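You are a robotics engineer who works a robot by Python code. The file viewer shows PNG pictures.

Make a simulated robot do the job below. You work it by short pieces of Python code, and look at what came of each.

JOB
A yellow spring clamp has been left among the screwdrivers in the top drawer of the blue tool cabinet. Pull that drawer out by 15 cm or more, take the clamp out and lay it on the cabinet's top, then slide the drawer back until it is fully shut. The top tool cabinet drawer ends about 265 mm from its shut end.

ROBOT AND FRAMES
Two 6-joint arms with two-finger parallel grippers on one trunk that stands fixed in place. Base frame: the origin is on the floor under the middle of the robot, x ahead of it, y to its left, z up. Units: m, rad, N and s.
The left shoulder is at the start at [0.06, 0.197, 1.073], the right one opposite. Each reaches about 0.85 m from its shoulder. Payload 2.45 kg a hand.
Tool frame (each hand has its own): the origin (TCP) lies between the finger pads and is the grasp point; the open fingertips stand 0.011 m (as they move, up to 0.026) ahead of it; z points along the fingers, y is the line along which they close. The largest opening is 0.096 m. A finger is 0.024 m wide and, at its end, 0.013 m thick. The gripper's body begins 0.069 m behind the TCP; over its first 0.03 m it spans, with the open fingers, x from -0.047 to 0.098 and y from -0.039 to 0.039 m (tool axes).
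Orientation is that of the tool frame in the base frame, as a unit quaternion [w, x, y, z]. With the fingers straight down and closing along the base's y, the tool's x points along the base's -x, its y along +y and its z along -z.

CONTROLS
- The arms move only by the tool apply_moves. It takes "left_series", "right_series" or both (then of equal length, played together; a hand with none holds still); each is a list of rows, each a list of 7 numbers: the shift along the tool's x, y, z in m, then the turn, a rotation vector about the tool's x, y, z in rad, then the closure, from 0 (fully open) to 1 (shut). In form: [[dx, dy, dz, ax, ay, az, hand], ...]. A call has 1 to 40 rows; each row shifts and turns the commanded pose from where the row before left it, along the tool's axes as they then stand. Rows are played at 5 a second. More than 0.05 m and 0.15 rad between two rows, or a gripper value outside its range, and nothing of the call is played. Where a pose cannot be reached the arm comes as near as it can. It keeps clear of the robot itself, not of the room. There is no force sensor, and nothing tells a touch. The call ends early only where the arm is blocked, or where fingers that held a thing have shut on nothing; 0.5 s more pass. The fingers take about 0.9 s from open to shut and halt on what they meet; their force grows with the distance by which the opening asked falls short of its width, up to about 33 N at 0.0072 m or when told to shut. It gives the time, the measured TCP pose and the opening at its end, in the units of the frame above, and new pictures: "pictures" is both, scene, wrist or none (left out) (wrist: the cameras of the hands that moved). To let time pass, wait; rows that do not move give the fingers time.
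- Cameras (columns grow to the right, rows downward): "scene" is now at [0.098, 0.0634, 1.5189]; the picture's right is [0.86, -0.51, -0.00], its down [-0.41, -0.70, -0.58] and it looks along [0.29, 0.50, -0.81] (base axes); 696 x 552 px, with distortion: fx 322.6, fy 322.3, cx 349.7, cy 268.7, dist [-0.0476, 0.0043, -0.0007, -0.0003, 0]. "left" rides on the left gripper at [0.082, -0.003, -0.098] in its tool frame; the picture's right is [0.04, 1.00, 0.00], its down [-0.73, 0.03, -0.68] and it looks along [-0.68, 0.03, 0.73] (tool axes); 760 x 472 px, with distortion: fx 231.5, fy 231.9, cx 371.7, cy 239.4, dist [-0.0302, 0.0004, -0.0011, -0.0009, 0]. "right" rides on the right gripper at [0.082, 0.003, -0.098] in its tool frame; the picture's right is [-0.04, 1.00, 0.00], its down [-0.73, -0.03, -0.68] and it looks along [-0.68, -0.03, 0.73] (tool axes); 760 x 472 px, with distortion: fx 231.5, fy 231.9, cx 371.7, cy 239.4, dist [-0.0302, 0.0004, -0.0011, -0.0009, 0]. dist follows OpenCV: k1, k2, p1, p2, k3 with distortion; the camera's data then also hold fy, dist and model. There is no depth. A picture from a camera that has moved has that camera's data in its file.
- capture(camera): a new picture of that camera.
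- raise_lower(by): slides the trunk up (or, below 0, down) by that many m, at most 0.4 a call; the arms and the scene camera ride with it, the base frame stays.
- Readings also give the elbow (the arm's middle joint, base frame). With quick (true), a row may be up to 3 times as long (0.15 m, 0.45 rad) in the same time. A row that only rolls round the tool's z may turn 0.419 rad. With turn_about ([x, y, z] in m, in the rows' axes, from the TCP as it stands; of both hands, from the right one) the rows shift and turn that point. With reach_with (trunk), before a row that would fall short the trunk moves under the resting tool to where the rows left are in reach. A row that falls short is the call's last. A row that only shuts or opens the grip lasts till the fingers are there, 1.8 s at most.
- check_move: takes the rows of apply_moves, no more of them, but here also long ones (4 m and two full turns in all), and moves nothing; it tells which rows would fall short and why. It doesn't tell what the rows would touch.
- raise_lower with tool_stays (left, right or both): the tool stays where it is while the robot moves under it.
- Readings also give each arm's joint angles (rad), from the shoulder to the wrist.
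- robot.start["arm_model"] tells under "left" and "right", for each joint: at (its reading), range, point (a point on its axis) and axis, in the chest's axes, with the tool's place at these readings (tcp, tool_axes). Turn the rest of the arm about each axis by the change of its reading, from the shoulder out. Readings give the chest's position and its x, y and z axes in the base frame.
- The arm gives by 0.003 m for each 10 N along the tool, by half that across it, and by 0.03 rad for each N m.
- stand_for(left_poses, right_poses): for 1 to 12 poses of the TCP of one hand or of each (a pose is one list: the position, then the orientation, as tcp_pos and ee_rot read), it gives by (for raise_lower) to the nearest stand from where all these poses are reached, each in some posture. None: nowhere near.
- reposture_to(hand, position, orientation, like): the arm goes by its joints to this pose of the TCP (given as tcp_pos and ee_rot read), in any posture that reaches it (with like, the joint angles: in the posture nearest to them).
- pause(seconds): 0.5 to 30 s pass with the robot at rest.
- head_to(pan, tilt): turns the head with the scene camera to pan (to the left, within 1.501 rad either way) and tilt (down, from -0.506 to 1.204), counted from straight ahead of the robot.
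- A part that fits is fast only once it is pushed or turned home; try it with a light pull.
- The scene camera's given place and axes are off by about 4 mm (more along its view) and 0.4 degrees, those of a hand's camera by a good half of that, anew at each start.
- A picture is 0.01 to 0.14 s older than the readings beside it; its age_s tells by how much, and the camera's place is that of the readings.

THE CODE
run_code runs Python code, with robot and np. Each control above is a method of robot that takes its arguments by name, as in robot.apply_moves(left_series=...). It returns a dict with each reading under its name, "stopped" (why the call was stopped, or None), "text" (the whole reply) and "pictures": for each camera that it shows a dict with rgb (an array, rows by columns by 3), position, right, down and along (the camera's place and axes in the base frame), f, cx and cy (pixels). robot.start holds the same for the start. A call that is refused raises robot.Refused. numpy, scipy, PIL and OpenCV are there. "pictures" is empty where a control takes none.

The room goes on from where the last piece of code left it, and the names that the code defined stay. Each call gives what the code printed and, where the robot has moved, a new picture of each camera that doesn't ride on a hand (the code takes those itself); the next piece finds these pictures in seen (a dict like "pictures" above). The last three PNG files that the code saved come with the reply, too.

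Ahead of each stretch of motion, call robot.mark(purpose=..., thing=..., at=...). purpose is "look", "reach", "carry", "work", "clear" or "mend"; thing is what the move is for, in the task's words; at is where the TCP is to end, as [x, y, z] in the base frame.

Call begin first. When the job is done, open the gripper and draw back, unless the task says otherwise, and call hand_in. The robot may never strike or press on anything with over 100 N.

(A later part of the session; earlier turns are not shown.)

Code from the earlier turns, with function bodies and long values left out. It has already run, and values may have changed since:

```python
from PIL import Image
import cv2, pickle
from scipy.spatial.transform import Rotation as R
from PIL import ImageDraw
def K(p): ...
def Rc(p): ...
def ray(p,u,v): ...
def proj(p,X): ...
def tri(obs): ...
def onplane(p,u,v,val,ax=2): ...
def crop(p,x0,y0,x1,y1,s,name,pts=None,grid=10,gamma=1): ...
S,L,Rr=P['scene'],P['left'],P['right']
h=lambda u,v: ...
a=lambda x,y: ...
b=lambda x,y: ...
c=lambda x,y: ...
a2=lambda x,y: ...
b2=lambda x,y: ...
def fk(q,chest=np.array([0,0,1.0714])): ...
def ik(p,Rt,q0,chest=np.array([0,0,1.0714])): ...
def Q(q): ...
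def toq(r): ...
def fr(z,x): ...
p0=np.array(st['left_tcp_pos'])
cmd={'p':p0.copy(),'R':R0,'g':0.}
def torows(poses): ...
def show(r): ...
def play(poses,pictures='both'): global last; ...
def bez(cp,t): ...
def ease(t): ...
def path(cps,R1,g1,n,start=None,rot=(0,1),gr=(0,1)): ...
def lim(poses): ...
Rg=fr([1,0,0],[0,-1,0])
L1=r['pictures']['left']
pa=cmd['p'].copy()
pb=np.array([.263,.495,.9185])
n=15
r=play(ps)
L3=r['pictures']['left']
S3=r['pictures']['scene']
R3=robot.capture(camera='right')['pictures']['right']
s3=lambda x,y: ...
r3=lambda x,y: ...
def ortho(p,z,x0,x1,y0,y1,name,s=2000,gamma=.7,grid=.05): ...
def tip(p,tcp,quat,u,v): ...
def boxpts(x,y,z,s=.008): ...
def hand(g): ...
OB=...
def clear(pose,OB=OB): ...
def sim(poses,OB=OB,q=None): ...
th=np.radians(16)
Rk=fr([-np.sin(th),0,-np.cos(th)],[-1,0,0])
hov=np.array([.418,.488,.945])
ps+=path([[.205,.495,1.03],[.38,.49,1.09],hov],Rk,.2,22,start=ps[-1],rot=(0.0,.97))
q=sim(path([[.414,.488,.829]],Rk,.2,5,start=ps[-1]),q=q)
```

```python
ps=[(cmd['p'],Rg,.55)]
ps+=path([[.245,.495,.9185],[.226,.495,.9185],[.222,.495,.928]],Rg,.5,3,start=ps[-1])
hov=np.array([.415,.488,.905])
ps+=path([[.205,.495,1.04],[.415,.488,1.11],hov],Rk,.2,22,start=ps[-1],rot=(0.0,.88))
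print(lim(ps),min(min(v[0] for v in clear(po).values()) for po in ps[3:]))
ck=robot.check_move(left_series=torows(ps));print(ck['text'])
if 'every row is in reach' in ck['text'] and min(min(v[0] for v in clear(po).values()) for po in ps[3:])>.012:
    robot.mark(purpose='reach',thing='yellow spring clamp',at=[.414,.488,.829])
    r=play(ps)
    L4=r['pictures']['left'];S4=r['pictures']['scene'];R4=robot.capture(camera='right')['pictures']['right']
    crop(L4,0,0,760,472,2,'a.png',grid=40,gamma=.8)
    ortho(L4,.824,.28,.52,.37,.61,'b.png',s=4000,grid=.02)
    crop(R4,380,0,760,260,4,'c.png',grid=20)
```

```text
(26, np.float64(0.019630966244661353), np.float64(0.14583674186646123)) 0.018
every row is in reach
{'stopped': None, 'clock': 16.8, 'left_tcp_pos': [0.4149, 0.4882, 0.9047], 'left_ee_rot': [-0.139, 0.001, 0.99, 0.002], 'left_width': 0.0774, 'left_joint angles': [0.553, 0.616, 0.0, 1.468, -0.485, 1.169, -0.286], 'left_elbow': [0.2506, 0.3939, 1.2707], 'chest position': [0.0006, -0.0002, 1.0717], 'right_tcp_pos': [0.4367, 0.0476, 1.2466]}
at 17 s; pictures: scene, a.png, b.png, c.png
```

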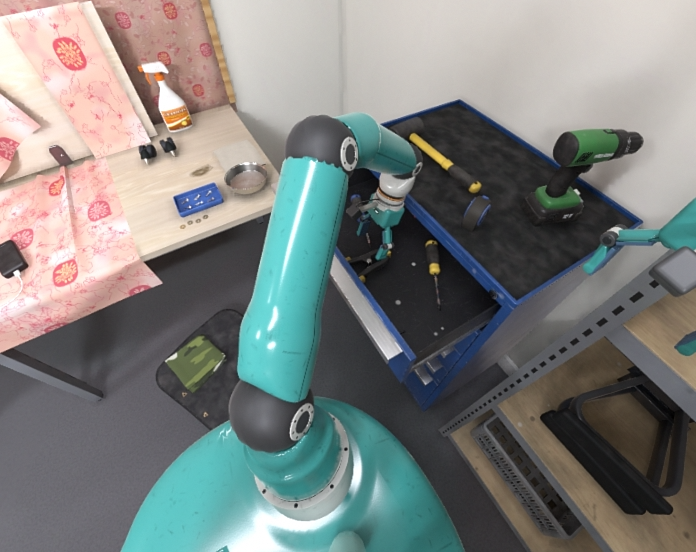

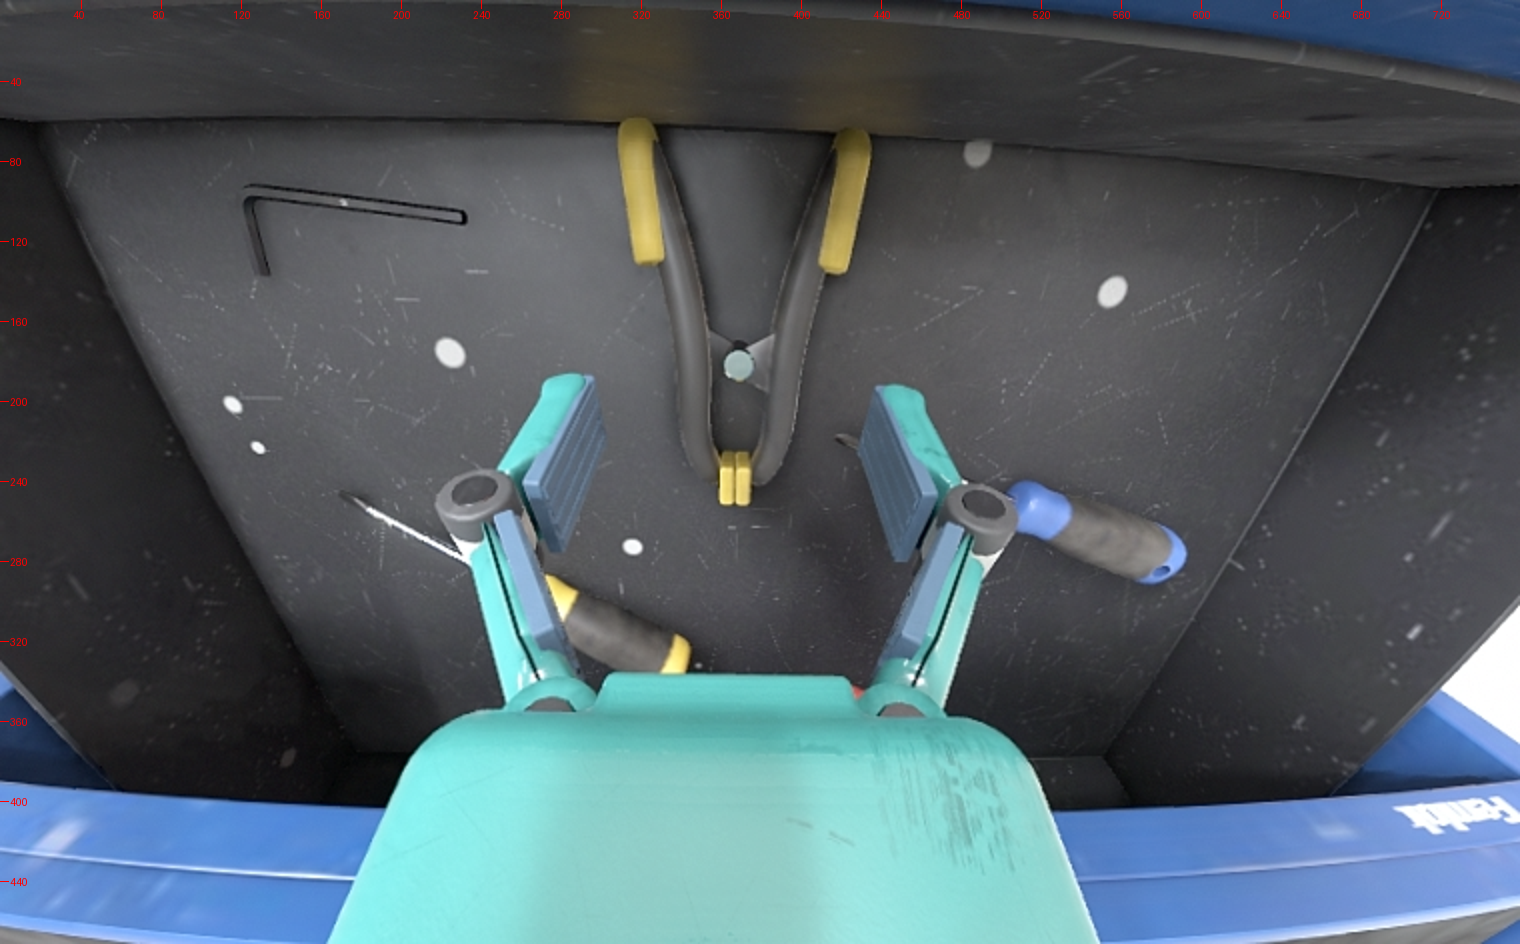

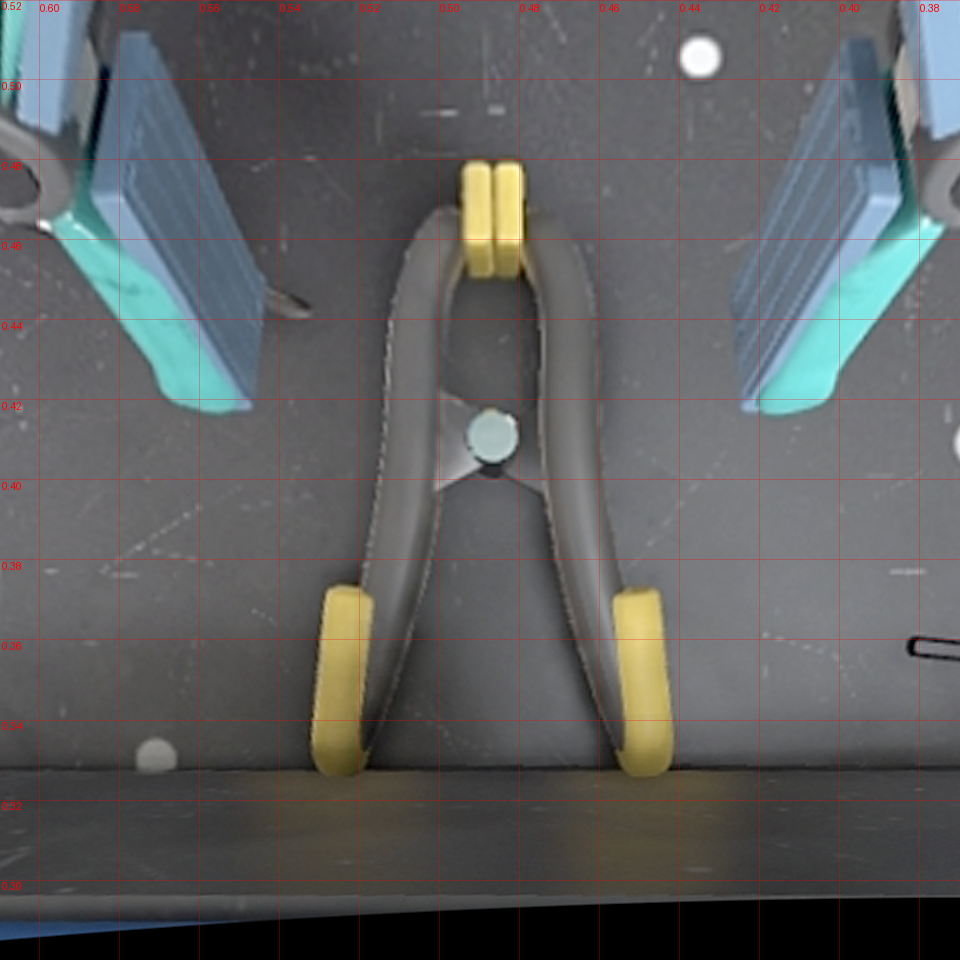

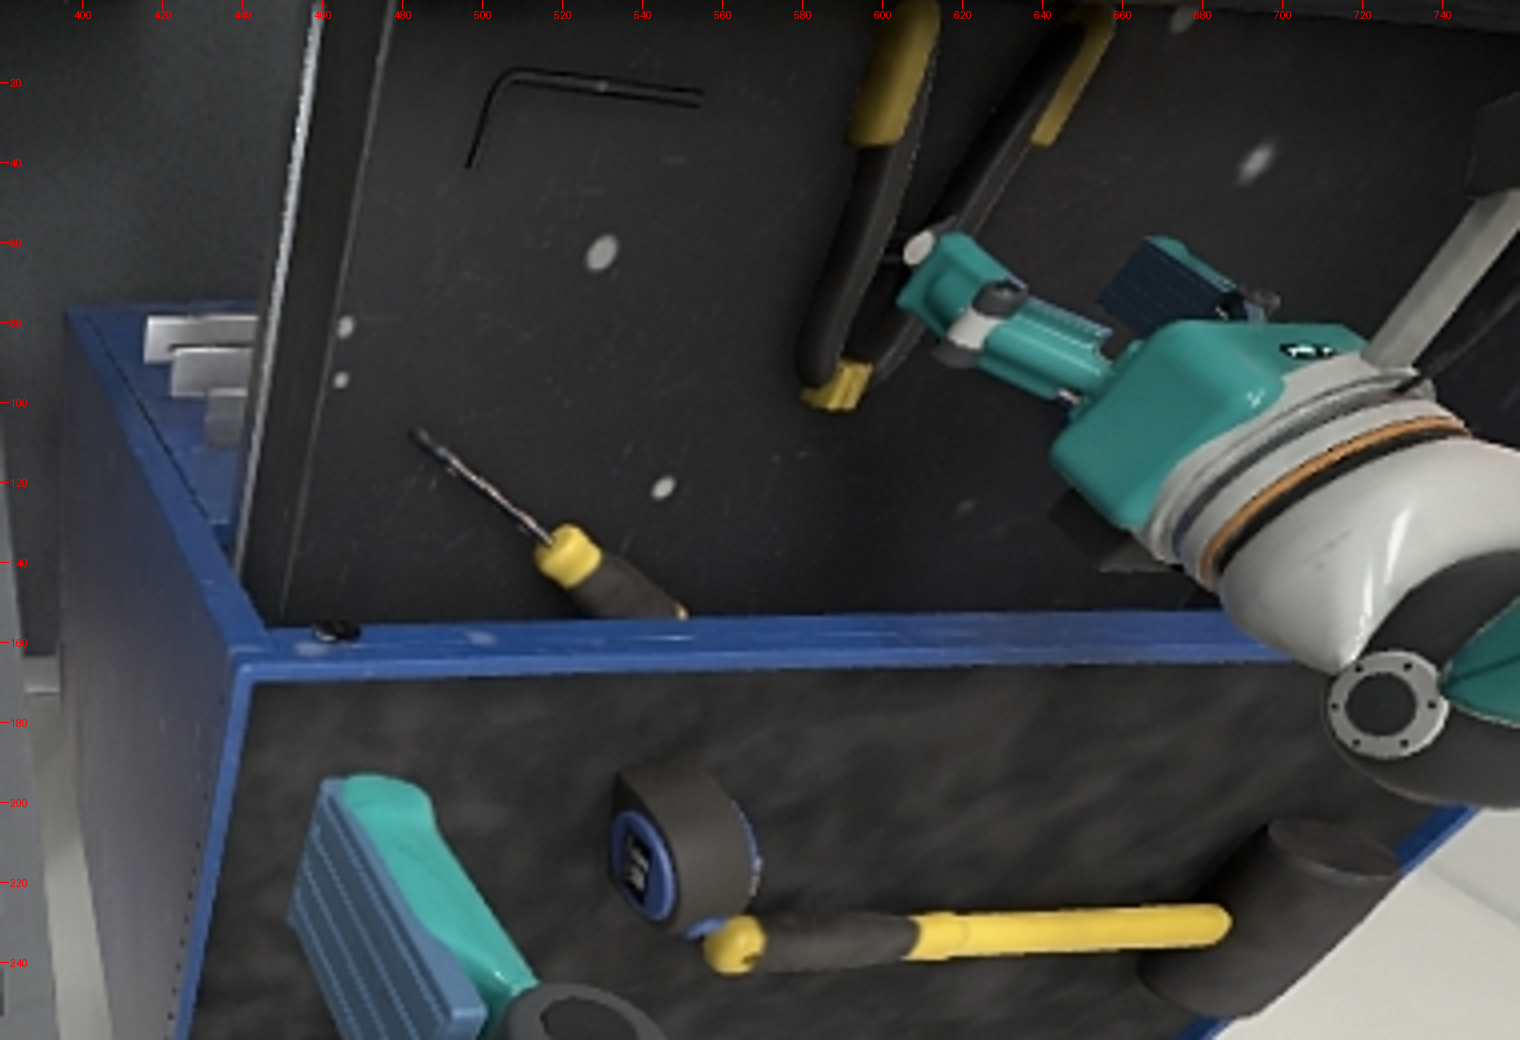

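```python
print(L4['position'],L4['along'],L4['right'], cmd['p']+Rk.apply([.082,-.003,-.098]),Rk.apply([-.68,.03,.73]))
for k,(s_,r_,l_) in {'spot1':((553,730),(600,252),(450,353)),'spot2':((615,577),(662,487),(632,547)),'spot3':((275,443),(1256,163),(1112,291)),'s4':((704,856),(344,326),(233,404)),'s5':((730,834),(339,380),(258,447)),
 'pivot':((436,564),(917,246),(738,365)),'jaw':((507,529),(850,385),(735,487))}.items():
    print(k,tri([(S3,*s3(*s_)),(R3,*r3(*r_)),(L4,*h(*l_))]),tri([(S4,*s3(*s_)),(L4,*h(*l_))]),tri([(R4,*r3(r_[0]+1,r_[1])),(L4,*h(*l_))]))
print('wall foot',onplane(L4,*h(745,129),.801),onplane(L4,*h(1300,173),.801))
print('wall top',onplane(L4,*h(1300,70),.324,0),onplane(L4,*h(1300,48),.314,0))
print('cab edge',onplane(L4,*h(1200,808),.532,0),onplane(L4,*h(1200,877),.532,0))
H=hand(.2);pp=np.array([[x,y,z] for x in (.06,.108) for y in (-.022,.022) for z in (-.13,-.082)]+[[-.047,y,z] for y in(-.02,.02) for z in (-.08,-.1,-.12,-.14)])
crop(S4,320,150,440,270,8,'a.png',pts=Rk.apply(pp)+cmd['p'],gamma=.6)
crop(R4,600,0,760,200,6,'b.png',pts=Rk.apply(pp)+cmd['p'],gamma=.6)
```

```text
[0.366 0.485 1.022] [ 0.45   0.03  -0.893] [-0.036  0.999  0.016] [0.363 0.485 1.022] [ 0.452  0.03  -0.889]
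spot1 (array([0.411, 0.353, 0.802]), [0.002, 0.003, 0.0032]) (array([0.412, 0.354, 0.803]), [0.0021, 0.0021]) (array([0.411, 0.351, 0.8  ]), [0.0036, 0.0036])
spot2 (array([0.517, 0.43 , 0.804]), [0.0017, 0.0031, 0.0028]) (array([0.517, 0.43 , 0.806]), [0.0014, 0.0014]) (array([0.518, 0.429, 0.802]), [0.0036, 0.0036])
spot3 (array([0.374, 0.66 , 0.799]), [0.0019, 0.0021, 0.0022]) (array([0.376, 0.664, 0.796]), [0.0017, 0.0017]) (array([0.373, 0.66 , 0.797]), [0.0026, 0.0026])
s4 (array([0.439, 0.236, 0.802]), [0.0016, 0.003, 0.0029]) (array([0.44 , 0.237, 0.803]), [0.0017, 0.0017]) (array([0.439, 0.234, 0.8  ]), [0.0034, 0.0034])
s5 (array([0.462, 0.239, 0.802]), [0.002, 0.0029, 0.0028]) (array([0.463, 0.24 , 0.803]), [0.0018, 0.0018]) (array([0.462, 0.236, 0.8  ]), [0.0033, 0.0033])
pivot (array([0.407, 0.487, 0.827]), [0.0019, 0.0026, 0.0034]) (array([0.408, 0.487, 0.828]), [0.0024, 0.0024]) (array([0.407, 0.486, 0.825]), [0.0037, 0.0037])
jaw (array([0.463, 0.487, 0.829]), [0.0017, 0.0032, 0.0032]) (array([0.463, 0.487, 0.832]), [0.0019, 0.0019]) (array([0.464, 0.486, 0.828]), [0.0039, 0.0039])
wall foot [0.324 0.487 0.801] [0.324 0.726 0.801]
wall top [0.324 0.606 0.901] [0.314 0.621 0.884]
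cab edge [0.532 0.652 0.939] [0.532 0.634 0.959]
at 17 s; pictures: a.png, b.png
```

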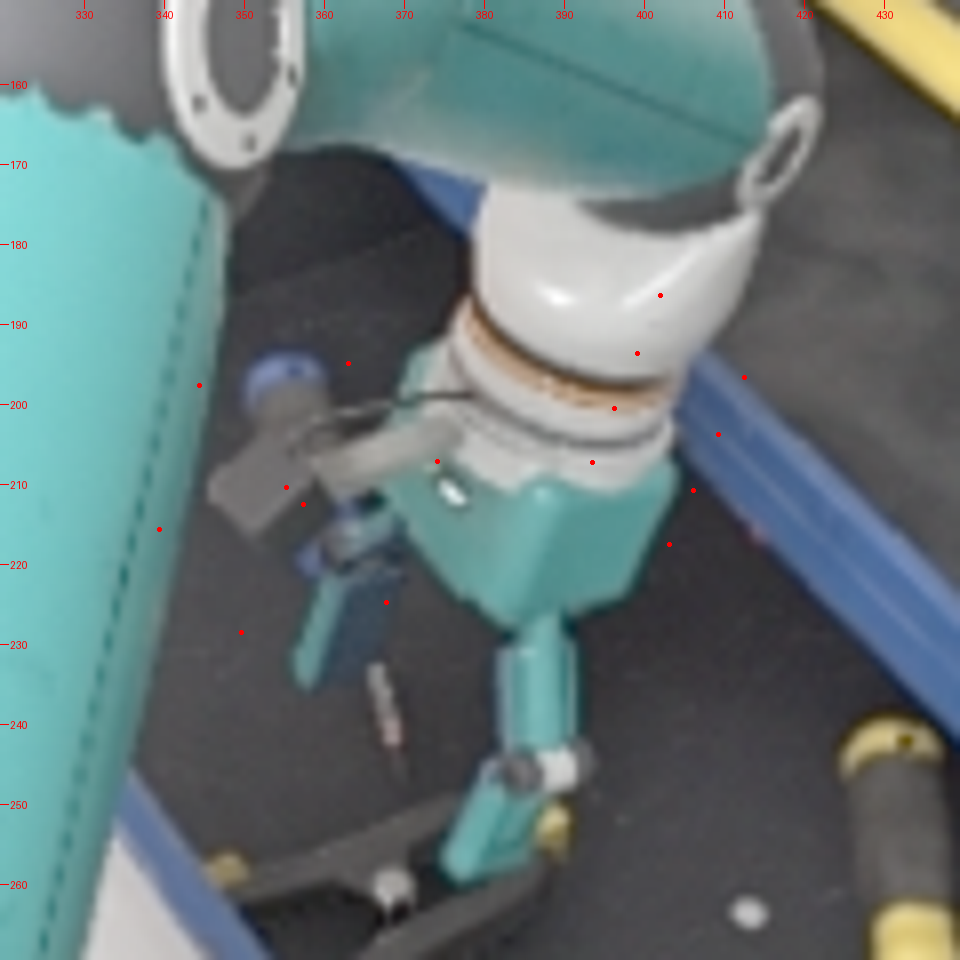

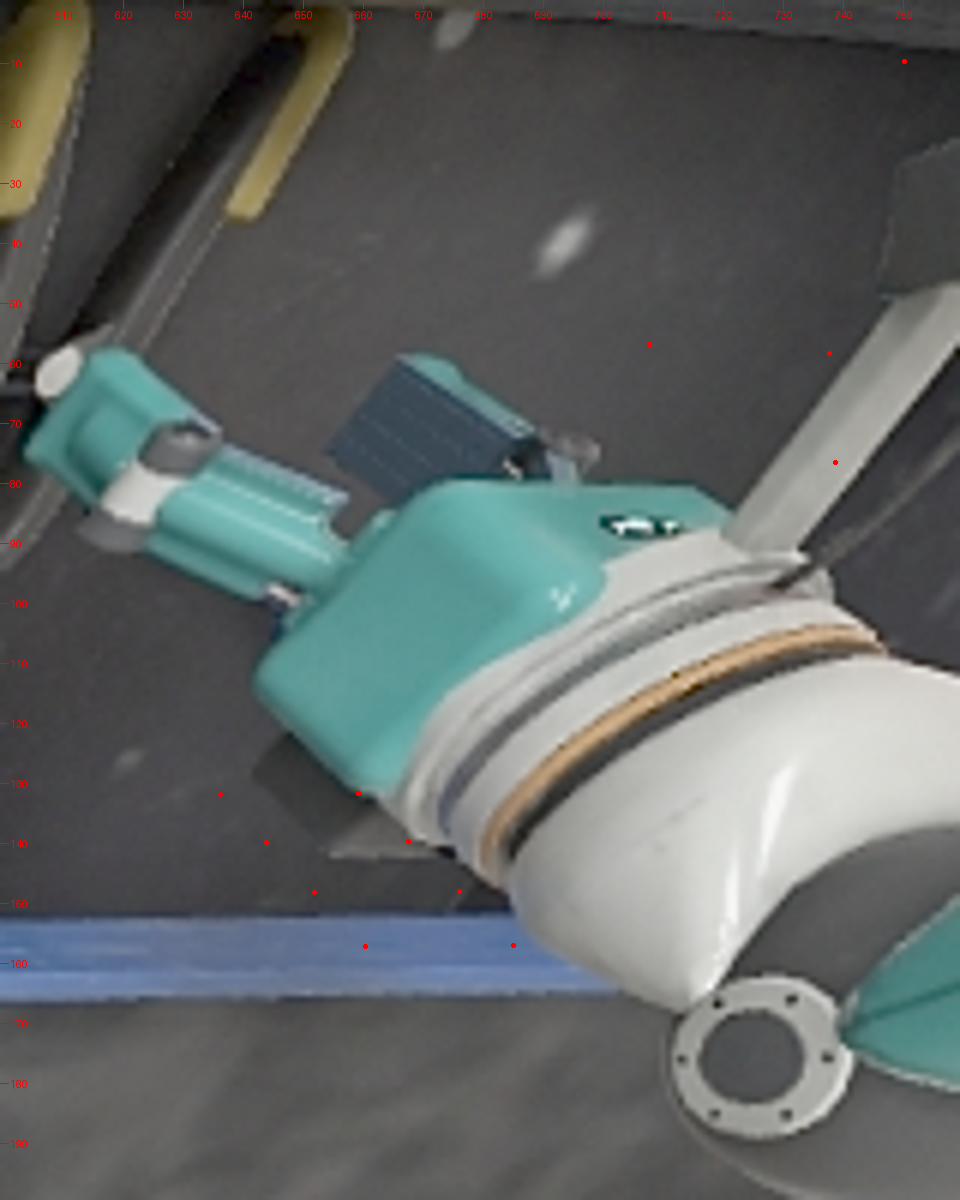

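```python
gp=np.array([.413,.487,.829])
ps=path([gp],Rk,.24,6)
ps.append((gp,Rk,1.))
r=play(ps)
L5=r['pictures']['left'];R5=robot.capture(camera='right')['pictures']['right']
crop(L5,0,0,760,472,2,'a.png',grid=40,gamma=.8)
crop(R5,520,0,760,200,5,'c.png',grid=20,gamma=.7)
```

```text
{'stopped': None, 'clock': 19.7, 'left_tcp_pos': [0.4133, 0.4868, 0.8305], 'left_ee_rot': [-0.138, 0.0, 0.99, 0.001], 'left_width': 0.059, 'left_joint angles': [0.597, 0.749, 0.0, 1.487, -0.527, 1.018, -0.241], 'left_elbow': [0.2701, 0.4066, 1.231], 'chest position': [0.0006, -0.0001, 1.0717], 'right_tcp_pos': [0.4366, 0.0476, 1.2466]}
at 20 s; pictures: scene, a.png, c.png
```

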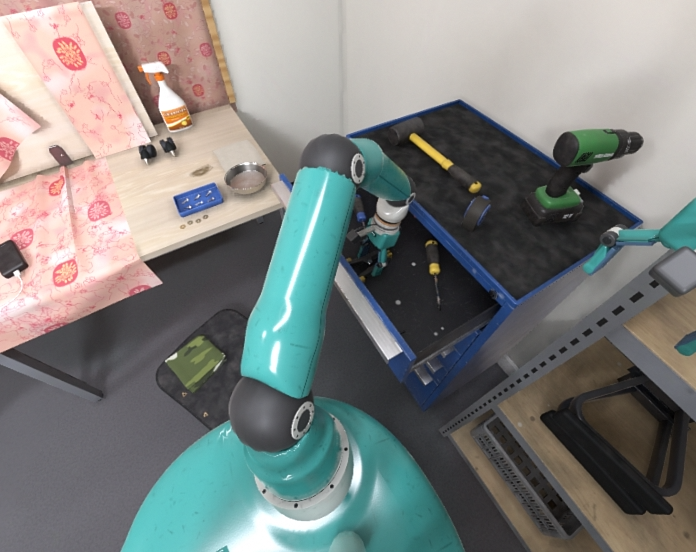

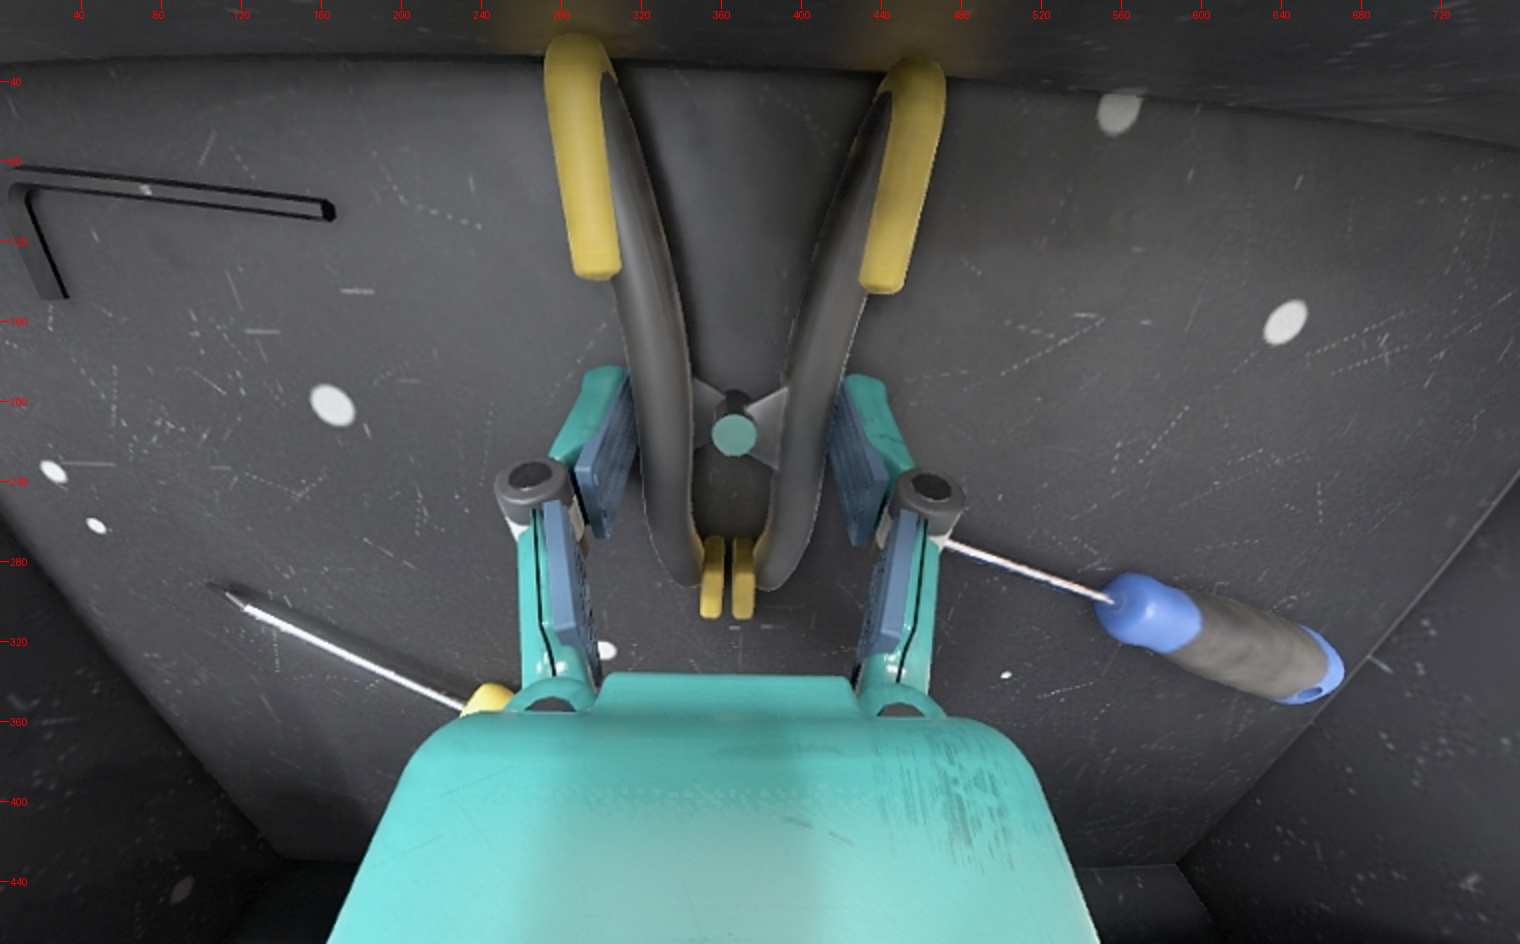

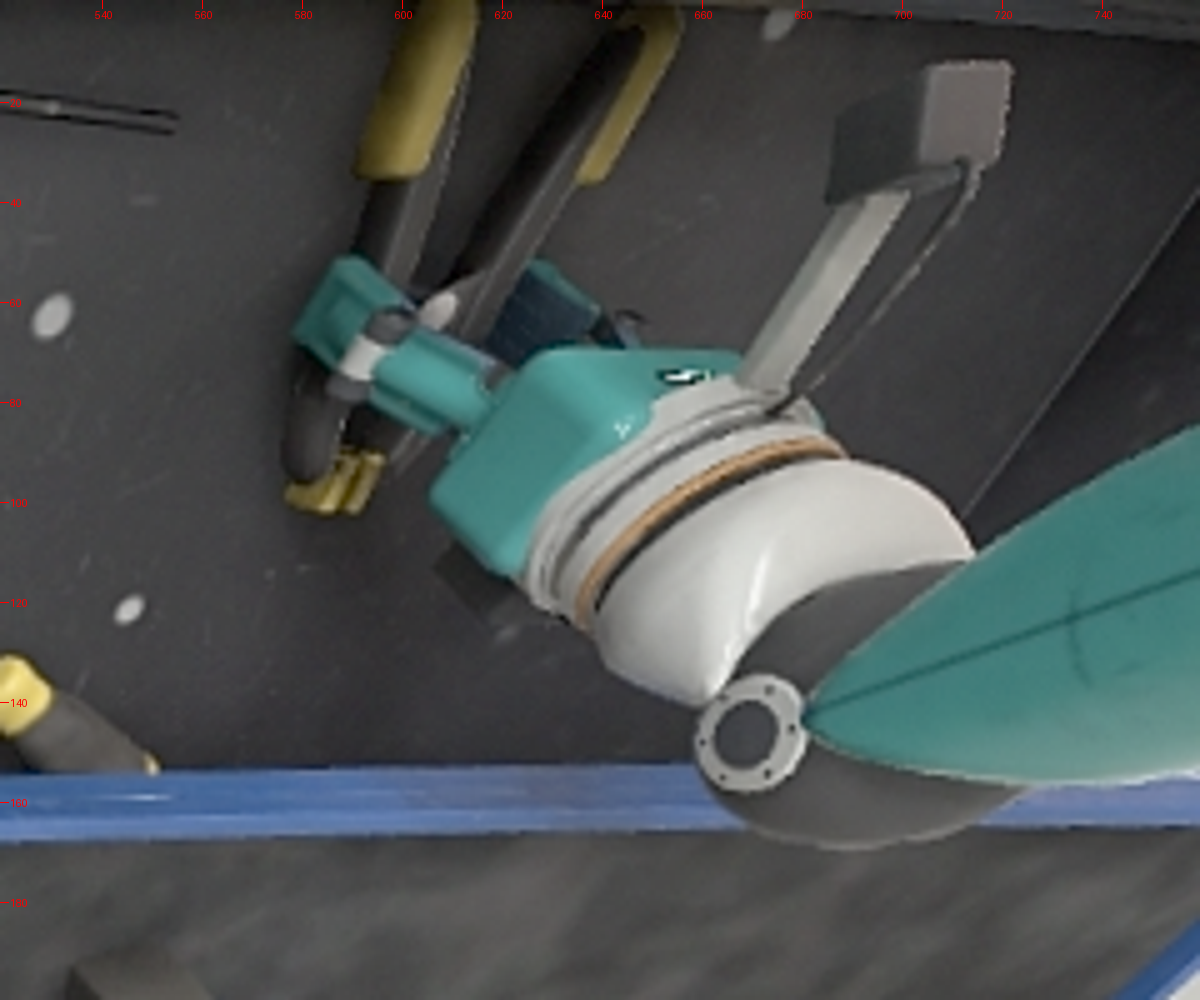

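```python
from scipy.ndimage import gaussian_filter
def samp(p,z,x0,x1,y0,y1,s=.001):
    X,Y=np.meshgrid(np.arange(x0,x1,s),np.arange(y0,y1,s),indexing='ij')
    c=(np.c_[X.ravel(),Y.ravel(),np.full(X.size,z)]-p['position'])@Rc(p);x=c[:,0]/c[:,2];y=c[:,1]/c[:,2];r2=x*x+y*y;k1,k2,p1,p2,k3=p['dist'];f=1+k1*r2+k2*r2*r2
    u=p['f']*(x*f+2*p1*x*y+p2*(r2+2*x*x))+p['cx'];v=p['fy']*(y*f+p1*(r2+2*y*y)+2*p2*x*y)+p['cy']
    g=cv2.remap(p['rgb'].mean(2).astype('f4'),u.reshape(X.shape).astype('f4'),v.reshape(X.shape).astype('f4'),cv2.INTER_LINEAR)
    g=gaussian_filter(g,2)-gaussian_filter(g,15);return (g-g.mean())/g.std()
for nm,(A,B) in {'SR':(S3,R3),'LR':(L,Rr),'LS':(L,S3)}.items():
    zs=np.arange(.945,.98,.001);sc=[(samp(A,z,.565,.68,.45,.62)*samp(B,z,.565,.68,.45,.62)).mean() for z in zs];print(nm,zs[np.argmax(sc)],max(sc))
Rp=R.from_euler('z',-108,degrees=True)*Rk
pl=np.array([.600,.525,.99])
lift=path([[.422,.487,.87],[.428,.487,.94]],Rk,1.,6)
car=path([[.44,.49,1.05],[.55,.52,1.06],[.600,.525,1.02]],Rp,1.,17,start=lift[-1])
print(lim(lift+car));sim(lift+car)
print(robot.check_move(left_series=torows(lift+car+[(pl,Rp,1.)]))['text'])
cl=Rk.inv().apply(boxpts((.324,.478),(.442,.532),(.801,.826))-gp)
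for po in lift+car:
    X=po[1].apply(cl)+po[0];print([round(float(np.linalg.norm(np.maximum(np.maximum(lo-X,X-np.array(hi)),0),axis=1).min()),3) for lo,hi in OB.values()],end=' ')
out=np.array([[.324,.442,.812],[.324,.532,.812],[.37,.445,.812],[.37,.53,.812],[.407,.43,.812],[.407,.544,.812],[.455,.462,.812],[.455,.512,.812],[.478,.487,.812]])
crop(S3,340,90,540,300,5,'a.png',pts=Rp.apply(Rk.inv().apply(out-gp))+pl,gamma=.7)
crop(R3,500,140,760,280,5,'b.png',pts=Rp.apply(Rk.inv().apply(out-gp))+pl,gamma=.7)
```

```text
SR 0.958 0.7597697
LR 0.98 0.32368794
LS 0.98 0.43195722
(23, np.float64(0.0228310213806033), np.float64(0.13850375916294533))
[0.416 0.487 0.842] 1.0 [ 0.588  0.738 -0.     1.471 -0.516  1.047 -0.251] 0.0 {'front': (0.024, 'cam'), 'face': (0.024, 'cam'), 'cab': (0.03, 'body')}
[0.419 0.487 0.862] 1.0 [ 0.574  0.708  0.     1.458 -0.502  1.09  -0.262] 0.0 {'front': (0.041, 'cam'), 'face': (0.041, 'cam'), 'cab': (0.031, 'body')}
[0.422 0.487 0.884] 1.0 [ 0.557  0.675  0.     1.44  -0.487  1.142 -0.276] 0.0 {'front': (0.063, 'cam'), 'face': (0.063, 'cam'), 'cab': (0.034, 'body')}
[0.425 0.487 0.907] 1.0 [ 0.541  0.644  0.     1.418 -0.474  1.195 -0.289] 0.0 {'front': (0.085, 'cam'), 'face': (0.085, 'cam'), 'cab': (0.038, 'body')}
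[0.427 0.487 0.927] 1.0 [ 0.527  0.618 -0.     1.396 -0.464  1.243 -0.3  ] 0.0 {'front': (0.092, 'fing'), 'face': (0.091, 'fing'), 'cab': (0.041, 'body')}
[0.428 0.487 0.94 ] 1.0 [ 0.518  0.602  0.     1.379 -0.458  1.276 -0.307] 0.0 {'front': (0.093, 'fing'), 'face': (0.092, 'fing'), 'cab': (0.044, 'body')}
[0.429 0.487 0.948] 1.0 [ 0.506  0.59  -0.     1.379 -0.472  1.287 -0.361] 0.0 {'front': (0.094, 'fing'), 'face': (0.093, 'fing'), 'cab': (0.045, 'body')}
[0.431 0.488 0.958] 1.0 [ 0.491  0.575 -0.     1.376 -0.489  1.3   -0.429] 0.0 {'front': (0.095, 'fing'), 'face': (0.094, 'fing'), 'cab': (0.049, 'body')}
[0.434 0.489 0.97 ] 1.0 [ 0.473  0.561  0.     1.367 -0.509  1.316 -0.512] 0.0 {'front': (0.098, 'fing'), 'face': (0.097, 'fing'), 'cab': (0.056, 'body')}
[0.439 0.49  0.983] 1.0 [ 0.454  0.55   0.     1.351 -0.529  1.333 -0.609] 0.0 {'front': (0.104, 'fing'), 'face': (0.103, 'fing'), 'cab': (0.065, 'body')}
[0.447 0.492 0.996] 1.0 [ 0.433  0.543  0.     1.325 -0.549  1.351 -0.718] 0.0 {'front': (0.114, 'fing'), 'face': (0.113, 'fing'), 'cab': (0.063, 'link')}
[0.456 0.494 1.008] 1.0 [ 0.413  0.543  0.     1.288 -0.569  1.368 -0.839] 0.0 {'front': (0.128, 'fing'), 'face': (0.127, 'fing'), 'cab': (0.061, 'link')}
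[0.468 0.497 1.02 ] 1.0 [ 0.394  0.552 -0.     1.24  -0.586  1.382 -0.97 ] 0.0 {'front': (0.143, 'fing'), 'face': (0.143, 'fing'), 'cab': (0.054, 'fing')}
[0.482 0.501 1.029] 1.0 [ 0.378  0.569 -0.     1.183 -0.601  1.391 -1.108] 0.0 {'front': (0.161, 'fing'), 'face': (0.16, 'fing'), 'cab': (0.045, 'fing')}
[0.498 0.505 1.036] 1.0 [ 0.365  0.594 -0.     1.119 -0.611  1.395 -1.251] 0.0 {'front': (0.178, 'fing'), 'face': (0.177, 'fing'), 'cab': (0.039, 'fing')}
[0.514 0.509 1.04 ] 1.0 [ 0.357  0.624 -0.     1.051 -0.617  1.394 -1.395] 0.0 {'front': (0.196, 'fing'), 'face': (0.195, 'fing'), 'cab': (0.038, 'fing')}
[0.53  0.512 1.041] 1.0 [ 0.351  0.659 -0.     0.983 -0.618  1.388 -1.539] 0.0 {'front': (0.213, 'fing'), 'face': (0.212, 'fing'), 'cab': (0.039, 'fing')}
[0.546 0.516 1.041] 1.0 [ 0.349  0.696  0.     0.915 -0.613  1.379 -1.678] 0.0 {'front': (0.229, 'fing'), 'face': (0.228, 'fing'), 'cab': (0.039, 'fing')}
[0.561 0.519 1.038] 1.0 [ 0.35   0.733  0.     0.851 -0.604  1.368 -1.811] 0.0 {'front': (0.243, 'fing'), 'face': (0.242, 'fing'), 'cab': (0.036, 'fing')}
[0.574 0.521 1.035] 1.0 [ 0.352  0.769  0.     0.793 -0.592  1.356 -1.933] 0.0 {'front': (0.254, 'fing'), 'face': (0.253, 'fing'), 'cab': (0.032, 'fing')}
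[0.585 0.523 1.03 ] 1.0 [ 0.356  0.802  0.     0.743 -0.578  1.344 -2.042] 0.0 {'front': (0.261, 'link'), 'face': (0.26, 'link'), 'cab': (0.028, 'fing')}
[0.593 0.524 1.025] 1.0 [ 0.36   0.829  0.     0.704 -0.564  1.332 -2.134] 0.0 {'front': (0.265, 'body'), 'face': (0.264, 'body'), 'cab': (0.022, 'fing')}
[0.6   0.525 1.02 ] 1.0 [ 0.364  0.85  -0.     0.677 -0.552  1.321 -2.206] 0.0 {'front': (0.265, 'body'), 'face': (0.264, 'body'), 'cab': (0.018, 'fing')}
every row is in reach
[0.07, 0.01, 0.109] [0.051, 0.013, 0.09] [0.032, 0.016, 0.07] [0.02, 0.019, 0.052] [0.022, 0.021, 0.042] [0.023, 0.022, 0.039] [0.021, 0.02, 0.035] [0.02, 0.019, 0.03] [0.022, 0.021, 0.024] [0.031, 0.03, 0.016] [0.045, 0.044, 0.007] [0.061, 0.061, 0.006] [0.08, 0.079, 0.018] [0.099, 0.099, 0.027] [0.121, 0.12, 0.034] [0.143, 0.142, 0.038] [0.166, 0.165, 0.039] [0.188, 0.187, 0.039] [0.21, 0.209, 0.036] [0.22, 0.219, 0.033] [0.224, 0.223, 0.028] [0.226, 0.225, 0.023] [0.228, 0.227, 0.018]
at 20 s; pictures: scene, a.png, b.png
```

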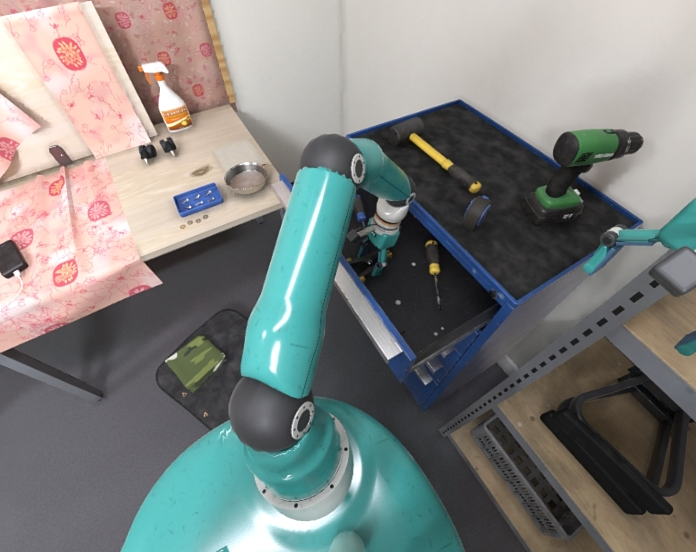

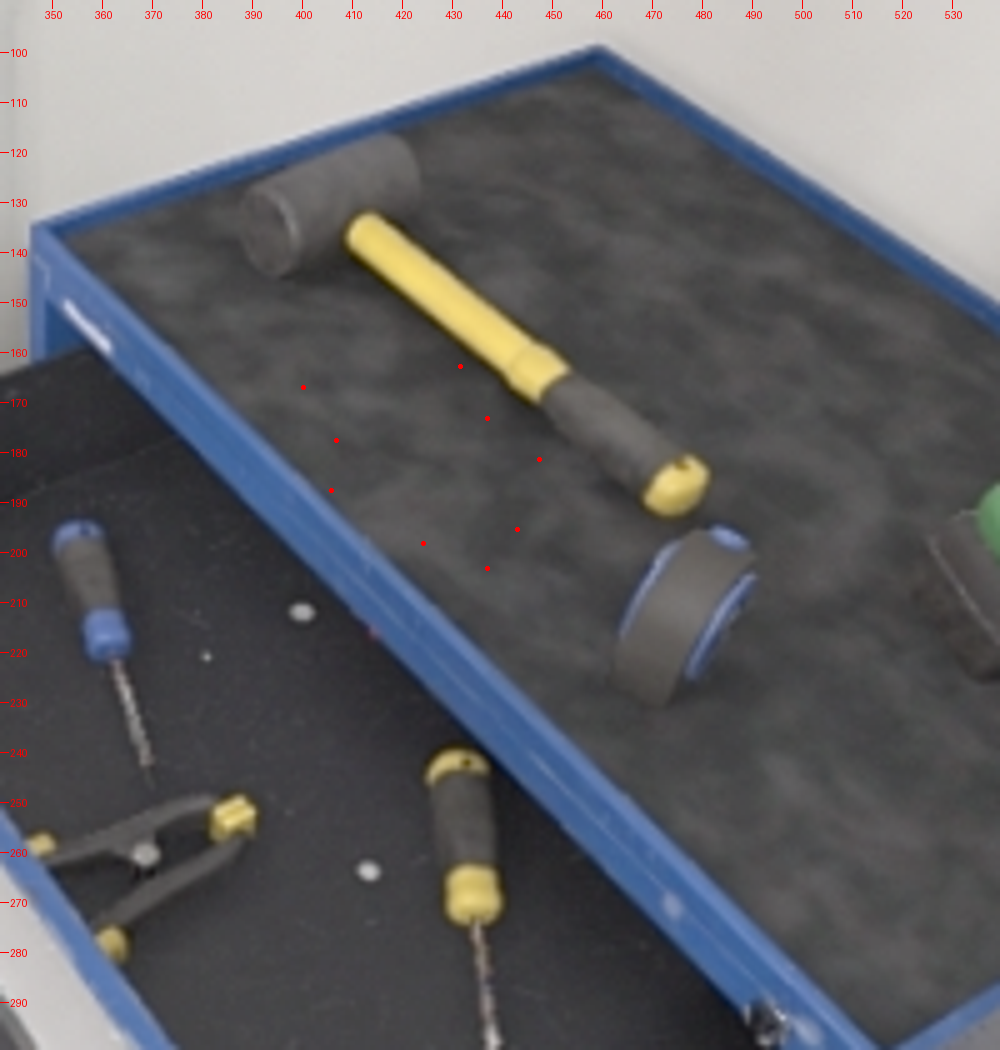

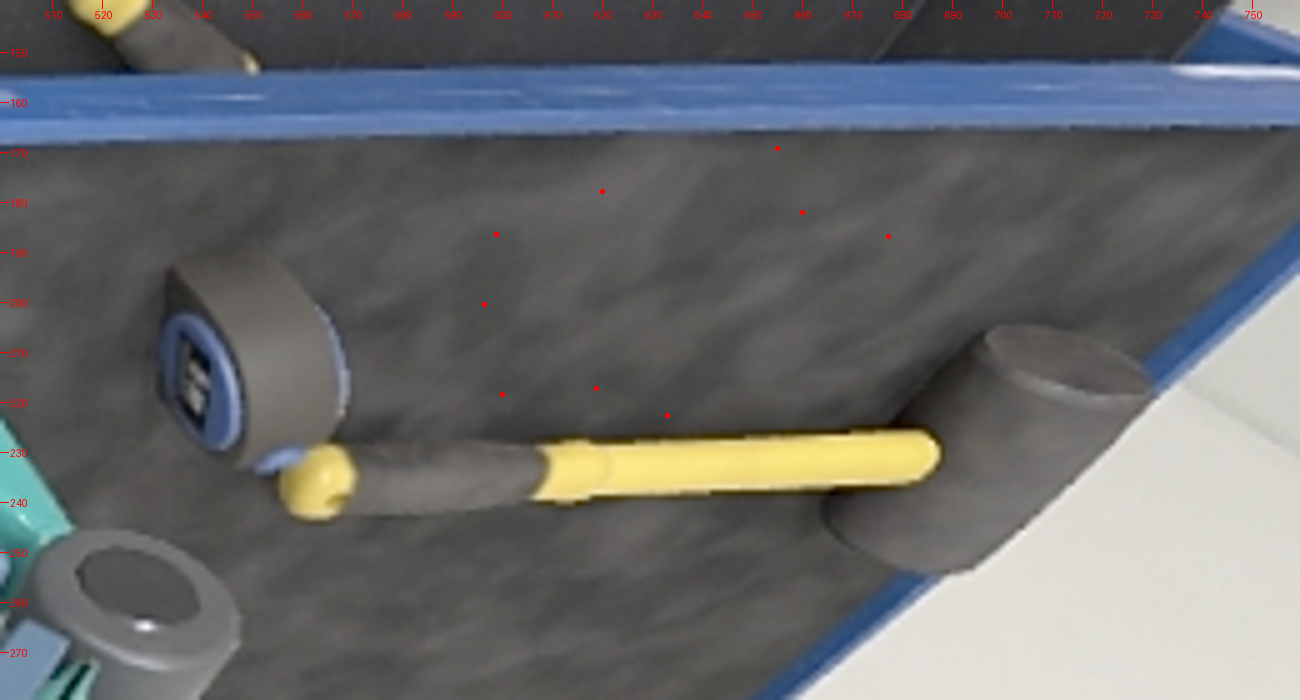

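```python
Rp=R.from_euler('z',-100,degrees=True)*Rk
pl=np.array([.604,.52,.987])
ps=path([[.44,.487,.90],[.40,.487,1.04],[.44,.49,1.10],[.59,.52,1.07],[.604,.52,1.015]],Rp,1.,27,rot=(.36,1))
print(lim(ps))
cs=[]
for po in ps:
    X=po[1].apply(cl)+po[0];cs.append([round(float(np.linalg.norm(np.maximum(np.maximum(lo-X,X-np.array(hi)),0),axis=1).min()),3) for lo,hi in OB.values()]+[min(v[0] for v in clear((po[0],po[1],.39)).values())])
cs=np.array(cs);print(np.c_[[p[0] for p in ps],cs])
ck=robot.check_move(left_series=torows(ps+[(pl,Rp,1.)]));print(ck['text'])
if 'every row is in reach' in ck['text'] and cs[3:-2].min()>.012 and lim(ps)[2]<.15:
    robot.mark(purpose='carry',thing='yellow spring clamp',at=pl.tolist())
    r=play(ps)
    L6=r['pictures']['left'];S6=r['pictures']['scene'];R6=robot.capture(camera='right')['pictures']['right']
    crop(L6,0,0,760,472,2,'a.png',grid=40,gamma=.8)
    crop(R6,500,100,760,300,5,'c.png',grid=20,gamma=.7)
```

```text
(27, np.float64(0.01795004124339716), np.float64(0.12621892532315598))
[[0.416 0.487 0.837 0.075 0.01  0.114 0.02 ]
 [0.418 0.487 0.846 0.066 0.012 0.105 0.027]
 [0.42  0.487 0.856 0.057 0.014 0.094 0.029]
 [0.421 0.487 0.868 0.046 0.015 0.083 0.031]
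 [0.422 0.487 0.881 0.034 0.016 0.072 0.033]
 [0.423 0.487 0.896 0.024 0.017 0.061 0.036]
 [0.424 0.487 0.911 0.019 0.018 0.051 0.04 ]
 [0.424 0.488 0.927 0.019 0.018 0.044 0.043]
 [0.426 0.488 0.943 0.021 0.02  0.041 0.048]
 [0.427 0.488 0.96  0.022 0.021 0.04  0.056]
 [0.43  0.489 0.977 0.026 0.026 0.034 0.067]
 [0.434 0.49  0.994 0.038 0.038 0.025 0.073]
 [0.441 0.491 1.011 0.055 0.054 0.018 0.072]
 [0.449 0.493 1.027 0.072 0.071 0.025 0.065]
 [0.461 0.495 1.04  0.09  0.089 0.038 0.06 ]
 [0.475 0.498 1.05  0.107 0.106 0.048 0.057]
 [0.491 0.501 1.057 0.124 0.124 0.055 0.059]
 [0.507 0.504 1.06  0.141 0.14  0.058 0.061]
 [0.524 0.507 1.061 0.158 0.157 0.059 0.062]
 [0.539 0.509 1.059 0.175 0.174 0.057 0.06 ]
 [0.554 0.512 1.055 0.192 0.191 0.053 0.057]
 [0.567 0.514 1.05  0.208 0.207 0.048 0.052]
 [0.578 0.516 1.044 0.223 0.222 0.042 0.046]
 [0.588 0.518 1.038 0.237 0.236 0.036 0.039]
 [0.596 0.519 1.03  0.241 0.24  0.028 0.032]
 [0.601 0.52  1.022 0.24  0.239 0.02  0.024]
 [0.604 0.52  1.015 0.238 0.237 0.013 0.016]]
every row is in reach
{'stopped': None, 'clock': 25.5, 'left_tcp_pos': [0.6033, 0.5211, 1.0159], 'left_ee_rot': [-0.09, 0.758, 0.637, 0.105], 'left_width': 0.059, 'left_joint angles': [0.349, 0.902, 0.0, 0.586, -0.572, 1.396, -2.072], 'left_elbow': [0.3242, 0.3531, 1.2104], 'chest position': [0.0009, -0.0001, 1.0717], 'right_tcp_pos': [0.4369, 0.0477, 1.2466]}
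at 26 s; pictures: scene, a.png, c.png
```

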